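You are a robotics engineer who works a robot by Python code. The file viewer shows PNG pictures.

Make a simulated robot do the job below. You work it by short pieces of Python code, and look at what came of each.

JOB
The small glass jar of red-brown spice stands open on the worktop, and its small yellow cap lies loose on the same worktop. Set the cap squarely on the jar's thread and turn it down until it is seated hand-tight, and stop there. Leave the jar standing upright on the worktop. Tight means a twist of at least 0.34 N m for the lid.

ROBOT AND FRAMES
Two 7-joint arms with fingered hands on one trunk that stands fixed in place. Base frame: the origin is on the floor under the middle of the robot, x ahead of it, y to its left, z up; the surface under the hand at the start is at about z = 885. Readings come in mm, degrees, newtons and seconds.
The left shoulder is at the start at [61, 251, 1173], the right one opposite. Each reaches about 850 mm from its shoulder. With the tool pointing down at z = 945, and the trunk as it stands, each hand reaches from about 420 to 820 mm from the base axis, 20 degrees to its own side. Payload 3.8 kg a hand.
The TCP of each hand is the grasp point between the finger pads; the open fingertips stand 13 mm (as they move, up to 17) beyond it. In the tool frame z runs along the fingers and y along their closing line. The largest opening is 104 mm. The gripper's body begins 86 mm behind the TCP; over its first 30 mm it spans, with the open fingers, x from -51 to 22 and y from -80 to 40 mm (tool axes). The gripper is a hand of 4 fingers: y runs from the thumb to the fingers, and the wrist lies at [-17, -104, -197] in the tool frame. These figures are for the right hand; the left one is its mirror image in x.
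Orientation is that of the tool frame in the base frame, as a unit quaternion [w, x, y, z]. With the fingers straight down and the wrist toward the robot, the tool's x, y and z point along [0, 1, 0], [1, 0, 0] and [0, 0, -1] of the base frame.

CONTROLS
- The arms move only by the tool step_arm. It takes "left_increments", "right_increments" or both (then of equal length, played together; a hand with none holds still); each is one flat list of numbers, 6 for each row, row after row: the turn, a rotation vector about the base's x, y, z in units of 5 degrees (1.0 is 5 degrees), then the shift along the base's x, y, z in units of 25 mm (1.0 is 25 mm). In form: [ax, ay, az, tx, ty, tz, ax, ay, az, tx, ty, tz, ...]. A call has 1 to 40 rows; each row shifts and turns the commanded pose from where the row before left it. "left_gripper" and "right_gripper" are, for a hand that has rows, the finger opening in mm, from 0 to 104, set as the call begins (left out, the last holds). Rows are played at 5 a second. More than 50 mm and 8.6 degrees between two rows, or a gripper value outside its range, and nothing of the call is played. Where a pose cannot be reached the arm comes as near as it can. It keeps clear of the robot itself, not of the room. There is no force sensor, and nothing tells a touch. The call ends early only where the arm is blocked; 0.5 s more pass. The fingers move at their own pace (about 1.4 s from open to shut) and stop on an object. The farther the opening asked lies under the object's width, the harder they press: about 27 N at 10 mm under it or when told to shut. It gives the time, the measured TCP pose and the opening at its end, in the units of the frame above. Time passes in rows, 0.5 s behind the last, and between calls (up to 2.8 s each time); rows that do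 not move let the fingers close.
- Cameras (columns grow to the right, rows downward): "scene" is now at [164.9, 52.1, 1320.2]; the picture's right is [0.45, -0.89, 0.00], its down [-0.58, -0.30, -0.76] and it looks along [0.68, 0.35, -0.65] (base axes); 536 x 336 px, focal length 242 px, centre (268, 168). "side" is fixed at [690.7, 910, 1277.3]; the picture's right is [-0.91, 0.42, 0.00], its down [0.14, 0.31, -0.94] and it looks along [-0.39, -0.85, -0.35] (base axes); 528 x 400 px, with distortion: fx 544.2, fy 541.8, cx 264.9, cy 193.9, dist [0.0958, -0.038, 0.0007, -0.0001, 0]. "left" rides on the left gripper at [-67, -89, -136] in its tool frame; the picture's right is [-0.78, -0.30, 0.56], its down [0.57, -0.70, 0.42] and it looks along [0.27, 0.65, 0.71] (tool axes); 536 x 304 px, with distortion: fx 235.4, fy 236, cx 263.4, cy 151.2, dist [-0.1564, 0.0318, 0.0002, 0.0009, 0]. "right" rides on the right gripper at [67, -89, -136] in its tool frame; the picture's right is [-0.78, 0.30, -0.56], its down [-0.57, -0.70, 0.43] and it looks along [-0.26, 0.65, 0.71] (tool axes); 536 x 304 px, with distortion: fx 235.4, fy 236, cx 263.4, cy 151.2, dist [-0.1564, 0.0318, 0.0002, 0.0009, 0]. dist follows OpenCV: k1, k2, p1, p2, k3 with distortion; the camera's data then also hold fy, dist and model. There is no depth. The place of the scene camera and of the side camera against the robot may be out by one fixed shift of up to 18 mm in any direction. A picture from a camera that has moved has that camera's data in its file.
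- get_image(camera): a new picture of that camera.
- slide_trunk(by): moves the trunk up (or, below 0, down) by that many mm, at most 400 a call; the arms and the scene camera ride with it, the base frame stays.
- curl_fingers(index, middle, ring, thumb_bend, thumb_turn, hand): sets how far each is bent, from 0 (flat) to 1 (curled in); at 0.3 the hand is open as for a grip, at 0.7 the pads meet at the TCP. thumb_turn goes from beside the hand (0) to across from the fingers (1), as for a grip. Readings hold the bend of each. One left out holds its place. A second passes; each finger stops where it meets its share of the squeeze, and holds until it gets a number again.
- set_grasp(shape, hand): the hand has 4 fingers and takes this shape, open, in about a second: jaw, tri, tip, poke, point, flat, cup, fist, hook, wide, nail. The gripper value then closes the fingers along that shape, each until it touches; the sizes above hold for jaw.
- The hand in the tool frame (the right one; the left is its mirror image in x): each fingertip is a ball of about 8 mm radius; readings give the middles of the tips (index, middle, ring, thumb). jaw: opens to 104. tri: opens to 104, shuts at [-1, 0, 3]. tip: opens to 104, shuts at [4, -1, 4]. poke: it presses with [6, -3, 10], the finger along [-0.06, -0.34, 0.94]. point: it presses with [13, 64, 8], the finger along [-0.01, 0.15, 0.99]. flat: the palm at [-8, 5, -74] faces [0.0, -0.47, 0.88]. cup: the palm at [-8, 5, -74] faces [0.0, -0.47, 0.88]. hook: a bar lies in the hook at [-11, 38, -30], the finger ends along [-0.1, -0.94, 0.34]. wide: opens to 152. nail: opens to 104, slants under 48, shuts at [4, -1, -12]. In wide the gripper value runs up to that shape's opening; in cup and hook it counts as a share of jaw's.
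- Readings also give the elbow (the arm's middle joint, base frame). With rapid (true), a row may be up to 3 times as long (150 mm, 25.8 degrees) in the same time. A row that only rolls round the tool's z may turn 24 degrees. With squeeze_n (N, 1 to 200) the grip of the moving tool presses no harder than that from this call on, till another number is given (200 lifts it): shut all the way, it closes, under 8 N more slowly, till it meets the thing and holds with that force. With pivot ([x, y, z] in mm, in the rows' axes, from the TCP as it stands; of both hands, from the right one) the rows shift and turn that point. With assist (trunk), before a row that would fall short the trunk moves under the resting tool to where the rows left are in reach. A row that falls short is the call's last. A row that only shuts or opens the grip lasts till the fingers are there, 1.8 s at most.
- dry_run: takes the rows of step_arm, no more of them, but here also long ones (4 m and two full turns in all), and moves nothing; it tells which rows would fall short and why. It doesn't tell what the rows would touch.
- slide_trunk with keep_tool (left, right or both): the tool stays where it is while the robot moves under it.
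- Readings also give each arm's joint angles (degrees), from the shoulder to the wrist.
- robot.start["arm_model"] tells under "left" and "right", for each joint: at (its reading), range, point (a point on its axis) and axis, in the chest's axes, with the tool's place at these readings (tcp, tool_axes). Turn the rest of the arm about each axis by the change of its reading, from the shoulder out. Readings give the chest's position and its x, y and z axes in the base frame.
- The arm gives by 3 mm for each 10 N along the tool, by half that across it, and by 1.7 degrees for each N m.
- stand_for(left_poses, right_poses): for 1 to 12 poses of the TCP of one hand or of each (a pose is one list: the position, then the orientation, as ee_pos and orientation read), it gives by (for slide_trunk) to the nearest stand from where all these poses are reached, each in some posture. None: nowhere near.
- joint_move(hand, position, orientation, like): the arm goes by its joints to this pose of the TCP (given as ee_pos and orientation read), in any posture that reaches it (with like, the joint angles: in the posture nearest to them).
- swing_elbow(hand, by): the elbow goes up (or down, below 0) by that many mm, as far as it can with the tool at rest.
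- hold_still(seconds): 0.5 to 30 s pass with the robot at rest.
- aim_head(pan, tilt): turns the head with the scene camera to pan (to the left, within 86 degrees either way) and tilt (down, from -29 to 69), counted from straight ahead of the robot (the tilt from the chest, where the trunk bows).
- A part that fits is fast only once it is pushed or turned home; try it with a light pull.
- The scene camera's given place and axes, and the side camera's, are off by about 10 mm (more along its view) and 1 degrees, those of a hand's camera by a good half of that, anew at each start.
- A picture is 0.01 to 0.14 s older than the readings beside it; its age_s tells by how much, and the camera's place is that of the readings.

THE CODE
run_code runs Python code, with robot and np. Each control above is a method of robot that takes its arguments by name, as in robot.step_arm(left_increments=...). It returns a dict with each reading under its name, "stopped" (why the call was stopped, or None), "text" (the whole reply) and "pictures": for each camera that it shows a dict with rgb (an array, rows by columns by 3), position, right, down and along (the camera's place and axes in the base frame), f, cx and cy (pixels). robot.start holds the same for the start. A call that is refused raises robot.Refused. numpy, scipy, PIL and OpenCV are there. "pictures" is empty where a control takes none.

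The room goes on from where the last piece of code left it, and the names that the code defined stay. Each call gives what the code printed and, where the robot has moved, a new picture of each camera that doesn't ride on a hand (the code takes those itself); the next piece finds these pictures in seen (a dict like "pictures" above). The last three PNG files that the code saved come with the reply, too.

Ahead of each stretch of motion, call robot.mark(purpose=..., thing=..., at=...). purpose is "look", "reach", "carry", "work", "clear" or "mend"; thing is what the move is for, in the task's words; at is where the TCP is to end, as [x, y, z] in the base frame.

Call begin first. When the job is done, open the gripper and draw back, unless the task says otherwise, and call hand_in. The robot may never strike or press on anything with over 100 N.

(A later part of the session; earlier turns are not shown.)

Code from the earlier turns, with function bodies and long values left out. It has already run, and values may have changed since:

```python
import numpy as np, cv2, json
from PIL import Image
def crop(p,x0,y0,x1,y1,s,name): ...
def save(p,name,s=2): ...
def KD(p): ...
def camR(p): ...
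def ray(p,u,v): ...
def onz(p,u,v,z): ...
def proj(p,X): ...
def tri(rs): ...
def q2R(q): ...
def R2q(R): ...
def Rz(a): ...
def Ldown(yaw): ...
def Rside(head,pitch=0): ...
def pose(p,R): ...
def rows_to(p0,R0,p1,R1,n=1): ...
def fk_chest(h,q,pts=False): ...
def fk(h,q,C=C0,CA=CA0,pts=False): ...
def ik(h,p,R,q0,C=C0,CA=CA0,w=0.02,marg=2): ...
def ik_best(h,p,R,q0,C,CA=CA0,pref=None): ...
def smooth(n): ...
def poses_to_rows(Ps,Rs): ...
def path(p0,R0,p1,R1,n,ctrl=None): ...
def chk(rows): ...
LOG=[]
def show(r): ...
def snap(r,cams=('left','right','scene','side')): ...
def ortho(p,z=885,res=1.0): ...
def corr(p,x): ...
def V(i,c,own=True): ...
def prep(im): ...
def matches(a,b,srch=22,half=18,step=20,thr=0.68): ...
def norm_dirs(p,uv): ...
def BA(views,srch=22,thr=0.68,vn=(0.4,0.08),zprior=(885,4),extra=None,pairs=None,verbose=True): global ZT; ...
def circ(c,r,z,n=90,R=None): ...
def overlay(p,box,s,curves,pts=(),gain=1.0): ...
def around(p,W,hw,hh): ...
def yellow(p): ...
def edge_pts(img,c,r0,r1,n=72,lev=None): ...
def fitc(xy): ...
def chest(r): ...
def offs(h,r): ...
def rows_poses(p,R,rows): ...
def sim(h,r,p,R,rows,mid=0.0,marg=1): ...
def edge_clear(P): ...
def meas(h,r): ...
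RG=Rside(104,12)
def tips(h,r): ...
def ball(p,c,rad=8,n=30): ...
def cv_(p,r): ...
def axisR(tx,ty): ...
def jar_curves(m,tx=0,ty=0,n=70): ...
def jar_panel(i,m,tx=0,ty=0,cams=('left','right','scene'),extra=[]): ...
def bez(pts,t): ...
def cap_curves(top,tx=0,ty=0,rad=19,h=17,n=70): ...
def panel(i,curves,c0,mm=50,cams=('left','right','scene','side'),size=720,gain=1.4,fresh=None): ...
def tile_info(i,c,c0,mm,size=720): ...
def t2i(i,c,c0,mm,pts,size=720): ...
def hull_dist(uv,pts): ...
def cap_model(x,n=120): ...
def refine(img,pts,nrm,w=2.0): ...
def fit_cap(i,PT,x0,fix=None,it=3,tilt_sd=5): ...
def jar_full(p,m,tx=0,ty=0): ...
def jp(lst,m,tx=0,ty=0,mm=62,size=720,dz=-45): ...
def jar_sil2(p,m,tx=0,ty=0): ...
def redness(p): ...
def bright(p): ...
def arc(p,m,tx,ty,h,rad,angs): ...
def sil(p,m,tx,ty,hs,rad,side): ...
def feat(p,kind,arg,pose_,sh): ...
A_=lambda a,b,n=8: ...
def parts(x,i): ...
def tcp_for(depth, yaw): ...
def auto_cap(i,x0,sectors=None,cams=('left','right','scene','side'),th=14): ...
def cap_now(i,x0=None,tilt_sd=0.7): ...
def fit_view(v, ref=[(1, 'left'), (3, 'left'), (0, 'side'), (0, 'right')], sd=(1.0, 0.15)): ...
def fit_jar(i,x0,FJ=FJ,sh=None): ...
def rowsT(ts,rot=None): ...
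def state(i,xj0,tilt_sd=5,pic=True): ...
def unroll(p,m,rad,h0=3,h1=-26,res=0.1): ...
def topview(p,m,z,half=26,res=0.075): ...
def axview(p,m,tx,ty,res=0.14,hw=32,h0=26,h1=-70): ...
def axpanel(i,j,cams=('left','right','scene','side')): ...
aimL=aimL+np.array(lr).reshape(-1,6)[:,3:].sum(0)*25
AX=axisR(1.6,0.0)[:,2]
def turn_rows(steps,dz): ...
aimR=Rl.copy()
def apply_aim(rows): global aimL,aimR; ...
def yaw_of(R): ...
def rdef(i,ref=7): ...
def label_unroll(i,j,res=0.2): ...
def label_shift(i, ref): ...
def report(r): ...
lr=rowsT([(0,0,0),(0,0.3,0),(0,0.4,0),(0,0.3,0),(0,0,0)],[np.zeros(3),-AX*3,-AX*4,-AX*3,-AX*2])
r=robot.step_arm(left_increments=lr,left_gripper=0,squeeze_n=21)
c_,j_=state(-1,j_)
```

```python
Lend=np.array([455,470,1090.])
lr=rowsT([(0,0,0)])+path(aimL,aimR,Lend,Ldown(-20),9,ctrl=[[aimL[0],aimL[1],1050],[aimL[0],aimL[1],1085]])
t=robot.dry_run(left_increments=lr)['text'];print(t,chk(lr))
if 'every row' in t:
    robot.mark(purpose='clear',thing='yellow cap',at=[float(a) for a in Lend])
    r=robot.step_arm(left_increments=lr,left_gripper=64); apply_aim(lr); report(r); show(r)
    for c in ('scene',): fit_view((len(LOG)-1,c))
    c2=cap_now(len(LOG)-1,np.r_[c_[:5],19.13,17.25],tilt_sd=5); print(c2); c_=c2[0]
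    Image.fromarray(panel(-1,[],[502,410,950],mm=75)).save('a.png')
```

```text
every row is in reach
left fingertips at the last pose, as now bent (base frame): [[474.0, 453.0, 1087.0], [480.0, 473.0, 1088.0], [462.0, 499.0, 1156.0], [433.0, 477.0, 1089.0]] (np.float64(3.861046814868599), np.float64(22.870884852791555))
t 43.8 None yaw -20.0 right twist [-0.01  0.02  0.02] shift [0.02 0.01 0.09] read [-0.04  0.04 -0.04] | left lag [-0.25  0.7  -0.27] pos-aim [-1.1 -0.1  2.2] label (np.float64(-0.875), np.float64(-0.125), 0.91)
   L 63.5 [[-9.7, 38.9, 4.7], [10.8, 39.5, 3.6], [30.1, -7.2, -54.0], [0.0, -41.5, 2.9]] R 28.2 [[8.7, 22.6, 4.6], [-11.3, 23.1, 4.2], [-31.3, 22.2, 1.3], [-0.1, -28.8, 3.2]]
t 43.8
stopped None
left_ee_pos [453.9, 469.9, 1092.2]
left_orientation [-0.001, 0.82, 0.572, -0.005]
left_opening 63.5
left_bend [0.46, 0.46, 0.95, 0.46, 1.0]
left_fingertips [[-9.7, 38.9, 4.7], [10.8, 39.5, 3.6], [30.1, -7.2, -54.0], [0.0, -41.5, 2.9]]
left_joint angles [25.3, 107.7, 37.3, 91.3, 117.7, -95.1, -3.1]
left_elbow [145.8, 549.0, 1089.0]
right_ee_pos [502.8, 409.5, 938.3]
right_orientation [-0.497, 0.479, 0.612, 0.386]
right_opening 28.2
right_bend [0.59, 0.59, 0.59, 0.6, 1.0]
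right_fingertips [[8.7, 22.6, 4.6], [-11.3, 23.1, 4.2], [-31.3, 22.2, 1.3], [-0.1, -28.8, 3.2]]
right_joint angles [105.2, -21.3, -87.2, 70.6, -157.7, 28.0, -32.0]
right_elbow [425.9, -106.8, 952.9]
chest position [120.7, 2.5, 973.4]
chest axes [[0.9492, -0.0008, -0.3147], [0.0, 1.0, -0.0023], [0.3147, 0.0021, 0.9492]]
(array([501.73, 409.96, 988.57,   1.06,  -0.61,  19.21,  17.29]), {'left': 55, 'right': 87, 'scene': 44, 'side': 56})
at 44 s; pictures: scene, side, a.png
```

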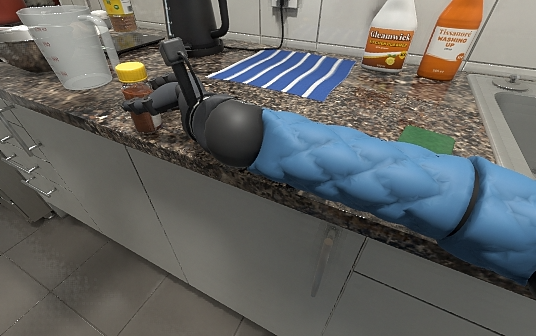

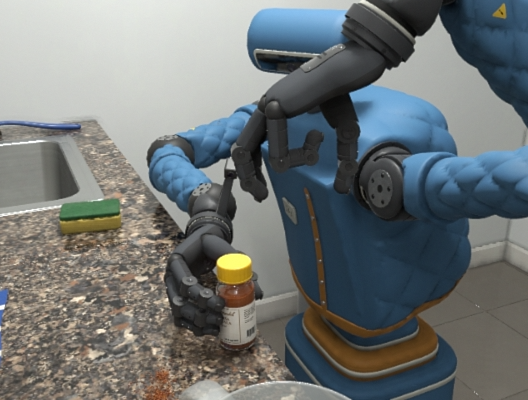

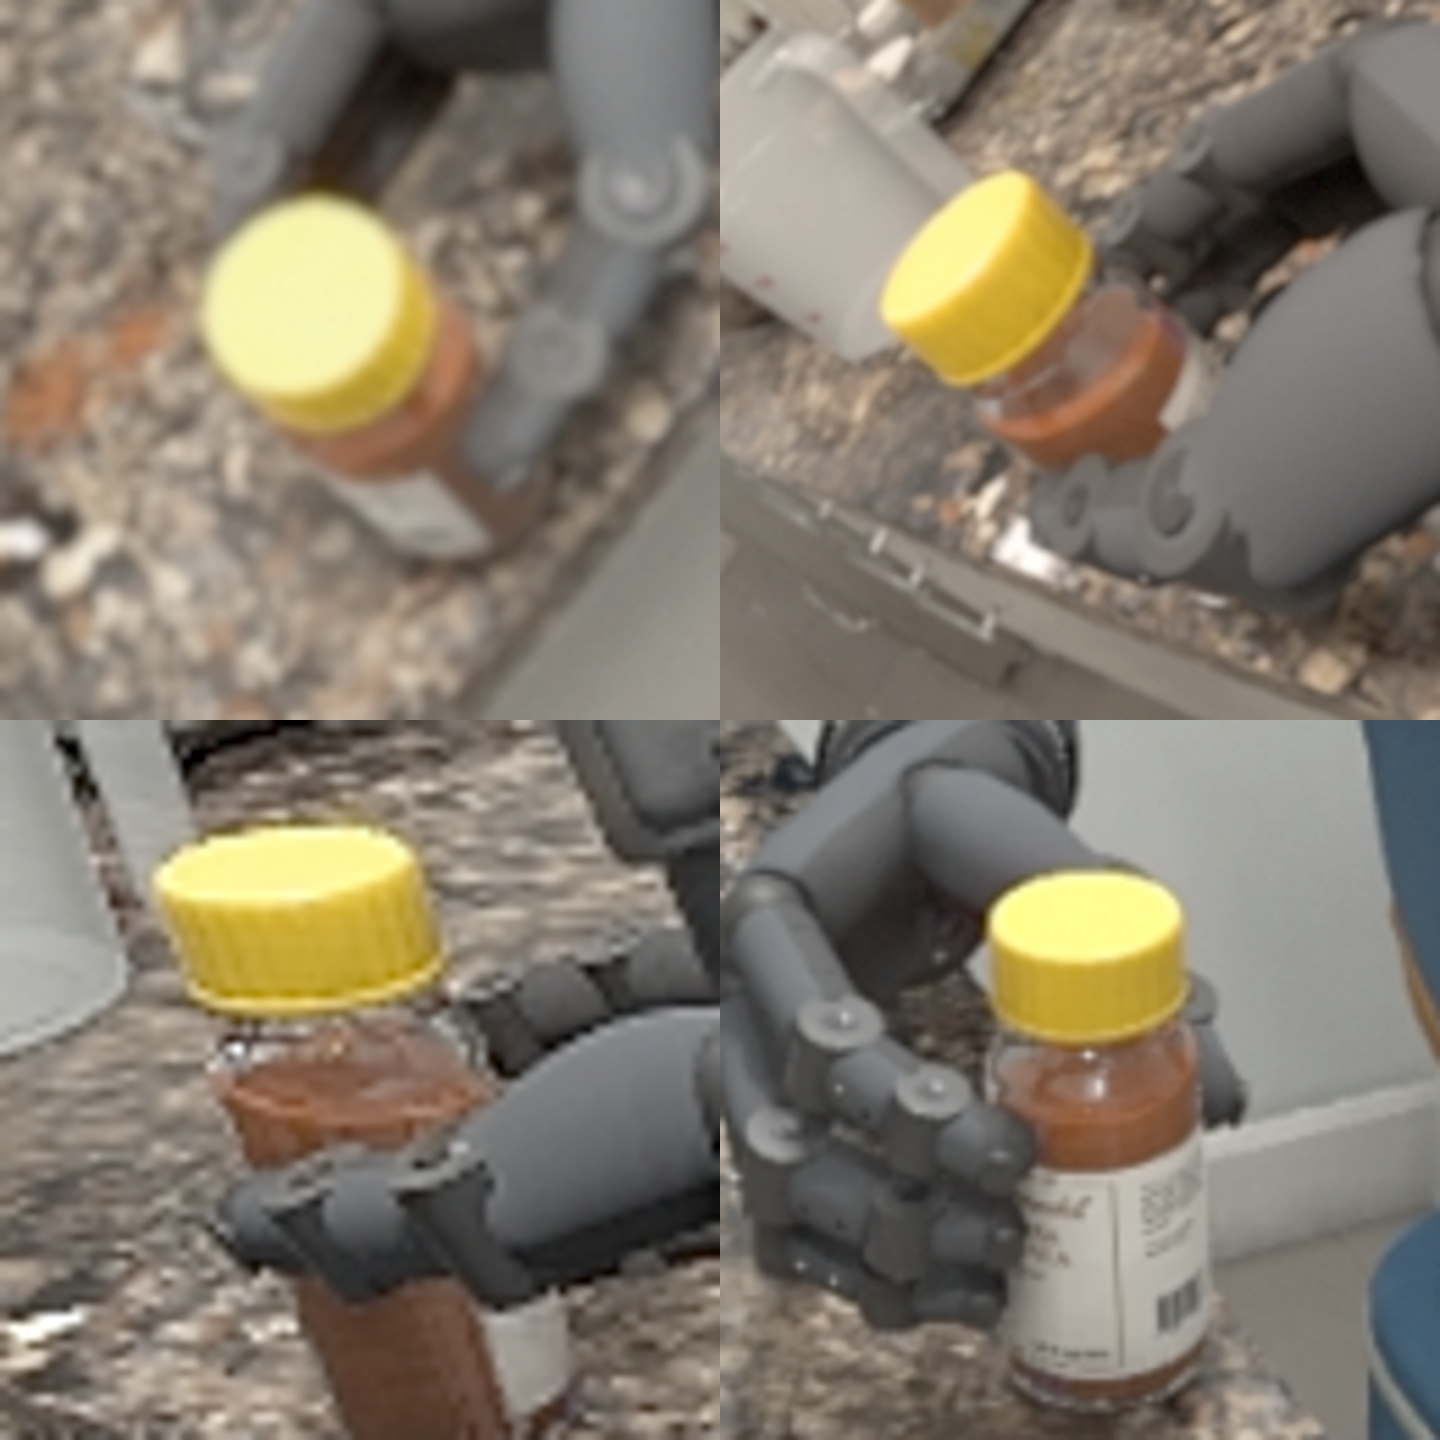

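```python
r=LOG[-1]['r']; pr=meas('right',r)[0]
Rend=np.array([520,305,1050.])
rr=path(pr,RG,Rend,RG,10,ctrl=[pr-60*RG[:,2],pr-85*RG[:,2]+[0,0,25]])
S_=sim('right',r,pr,RG,rr)
for pp,q,e,P in S_: print(pp,P[3],round(edge_clear(P)))
rr=rowsT([(0,0,0)])+rr
t=robot.dry_run(right_increments=rr)['text'];print(t,chk(rr))
if 'every row' in t and min(edge_clear(s[3]) for s in S_)>60:
    robot.mark(purpose='clear',thing='spice jar',at=[float(a) for a in Rend])
    r=robot.step_arm(right_increments=rr,right_gripper=86); show(r); d=snap(r)
    for c in ('scene','left','right'): fit_view((len(LOG)-1,c))
    c2=cap_now(len(LOG)-1,np.r_[500.5,411,988.4,0,0,19.13,17.25],tilt_sd=5); print(c2)
    Image.fromarray(panel(-1,[],[501,411,945],mm=75)).save('a.png')
    Image.fromarray(np.hstack([cv2.resize(LOG[k]['scene']['rgb'],None,fx=1.8,fy=1.8) for k in (2,-1)])).save('b.png')
```

```text
[504.53 402.55 939.95] [ 431.79 -110.86  951.67] 73
[507.73 389.64 943.85] [ 437.65 -123.86  954.03] 73
[511.89 372.5  951.31] [ 444.38 -141.02  959.44] 77
[515.25 357.69 960.92] [ 449.2  -155.78  967.1 ] 83
[517.82 344.83 972.94] [ 452.49 -168.54  977.08] 93
[519.58 333.52 987.61] [ 454.39 -179.69  989.51] 105
[ 520.54  323.37 1005.18] [ 454.85 -189.61 1004.51] 120
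[ 520.68  314.   1025.89] [ 453.67 -198.66 1022.19] 137
[ 520.32  307.98 1041.57] [ 451.79 -204.37 1035.52] 149
[ 520.  305. 1050.] [ 450.46 -207.17 1042.66] 156
every row is in reach
right fingertips at the last pose, as now bent (base frame): [[542.0, 316.0, 1058.0], [543.0, 312.0, 1039.0], [544.0, 305.0, 1020.0], [493.0, 301.0, 1050.0]] (np.float64(0.0), np.float64(22.73739037835813))
t 47.7
stopped None
left_ee_pos [454.3, 469.9, 1092.2]
left_orientation [-0.001, 0.82, 0.573, -0.005]
left_opening 63.5
left_bend [0.46, 0.46, 0.95, 0.46, 1.0]
left_fingertips [[-9.7, 38.9, 4.7], [10.8, 39.5, 3.6], [30.1, -7.2, -54.0], [0.0, -41.5, 2.9]]
left_joint angles [23.3, 106.8, 39.8, 91.4, 116.8, -95.8, -2.7]
left_elbow [145.5, 555.2, 1080.3]
right_ee_pos [522.2, 305.1, 1051.2]
right_orientation [-0.497, 0.479, 0.612, 0.386]
right_opening 88.2
right_bend [0.37, 0.37, 0.37, 0.37, 0.98]
right_fingertips [[12.1, 51.4, 3.9], [-11.3, 50.9, 3.4], [-34.3, 50.3, 1.4], [0.1, -52.2, 3.1]]
right_joint angles [121.8, -2.0, -85.2, 89.3, -138.1, 29.4, -34.2]
right_elbow [445.5, -207.8, 1048.4]
chest position [120.1, 1.0, 973.7]
chest axes [[0.9497, -0.0006, -0.313], [0.0, 1.0, -0.0019], [0.313, 0.0019, 0.9497]]
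(array([500.47, 410.86, 988.06,  -0.13,  -0.03,  19.18,  17.27]), {'left': 55, 'right': 35, 'scene': 44, 'side': 56})
at 48 s; pictures: scene, side, a.png, b.png
```

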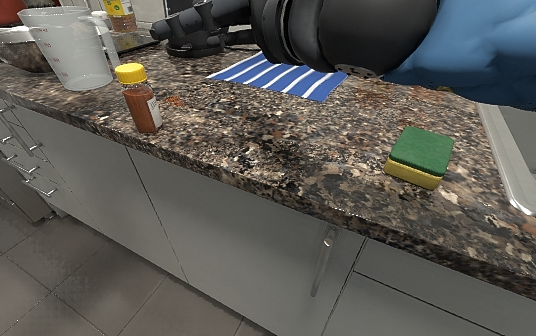

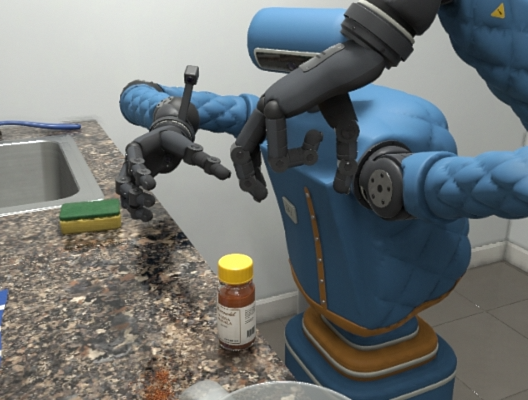

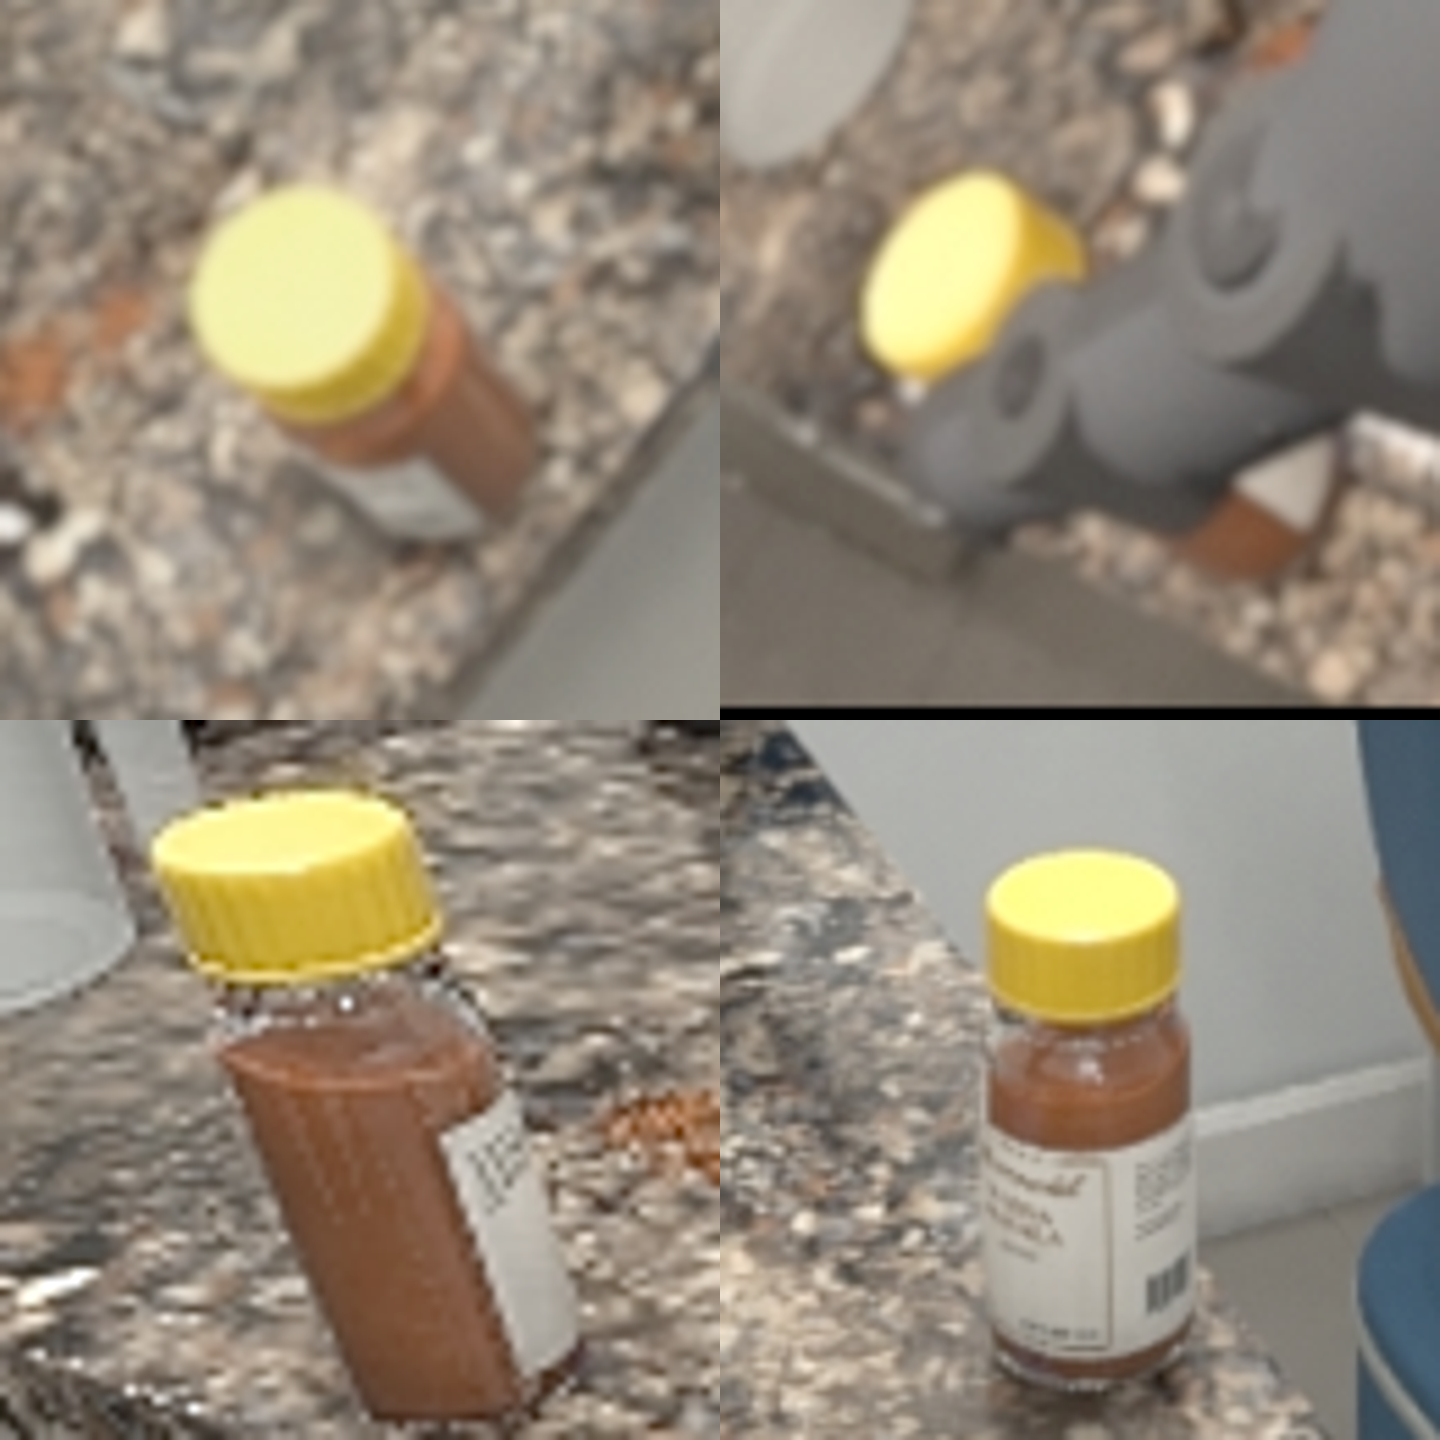

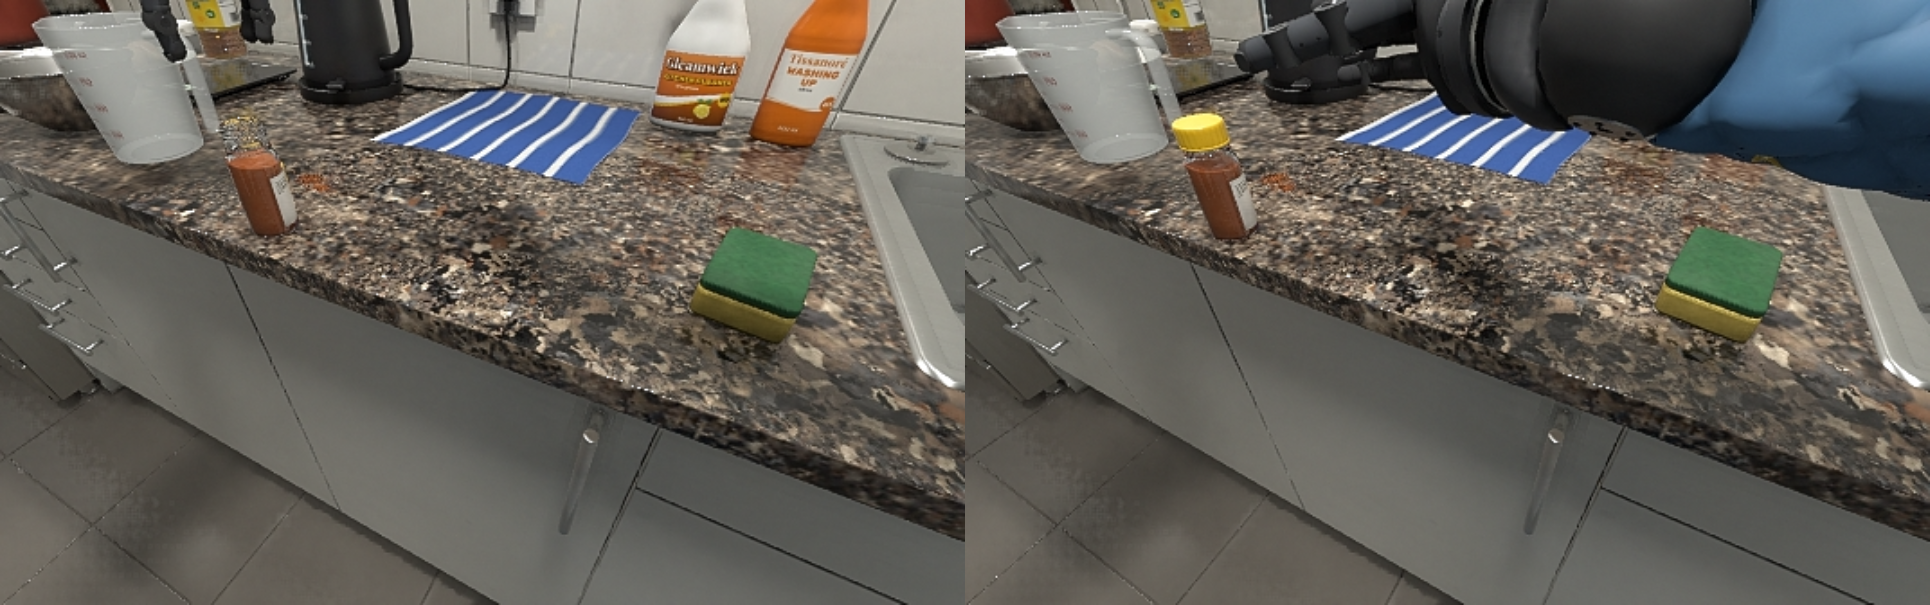

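Request:
hand_in()

```text
Handed in.
```

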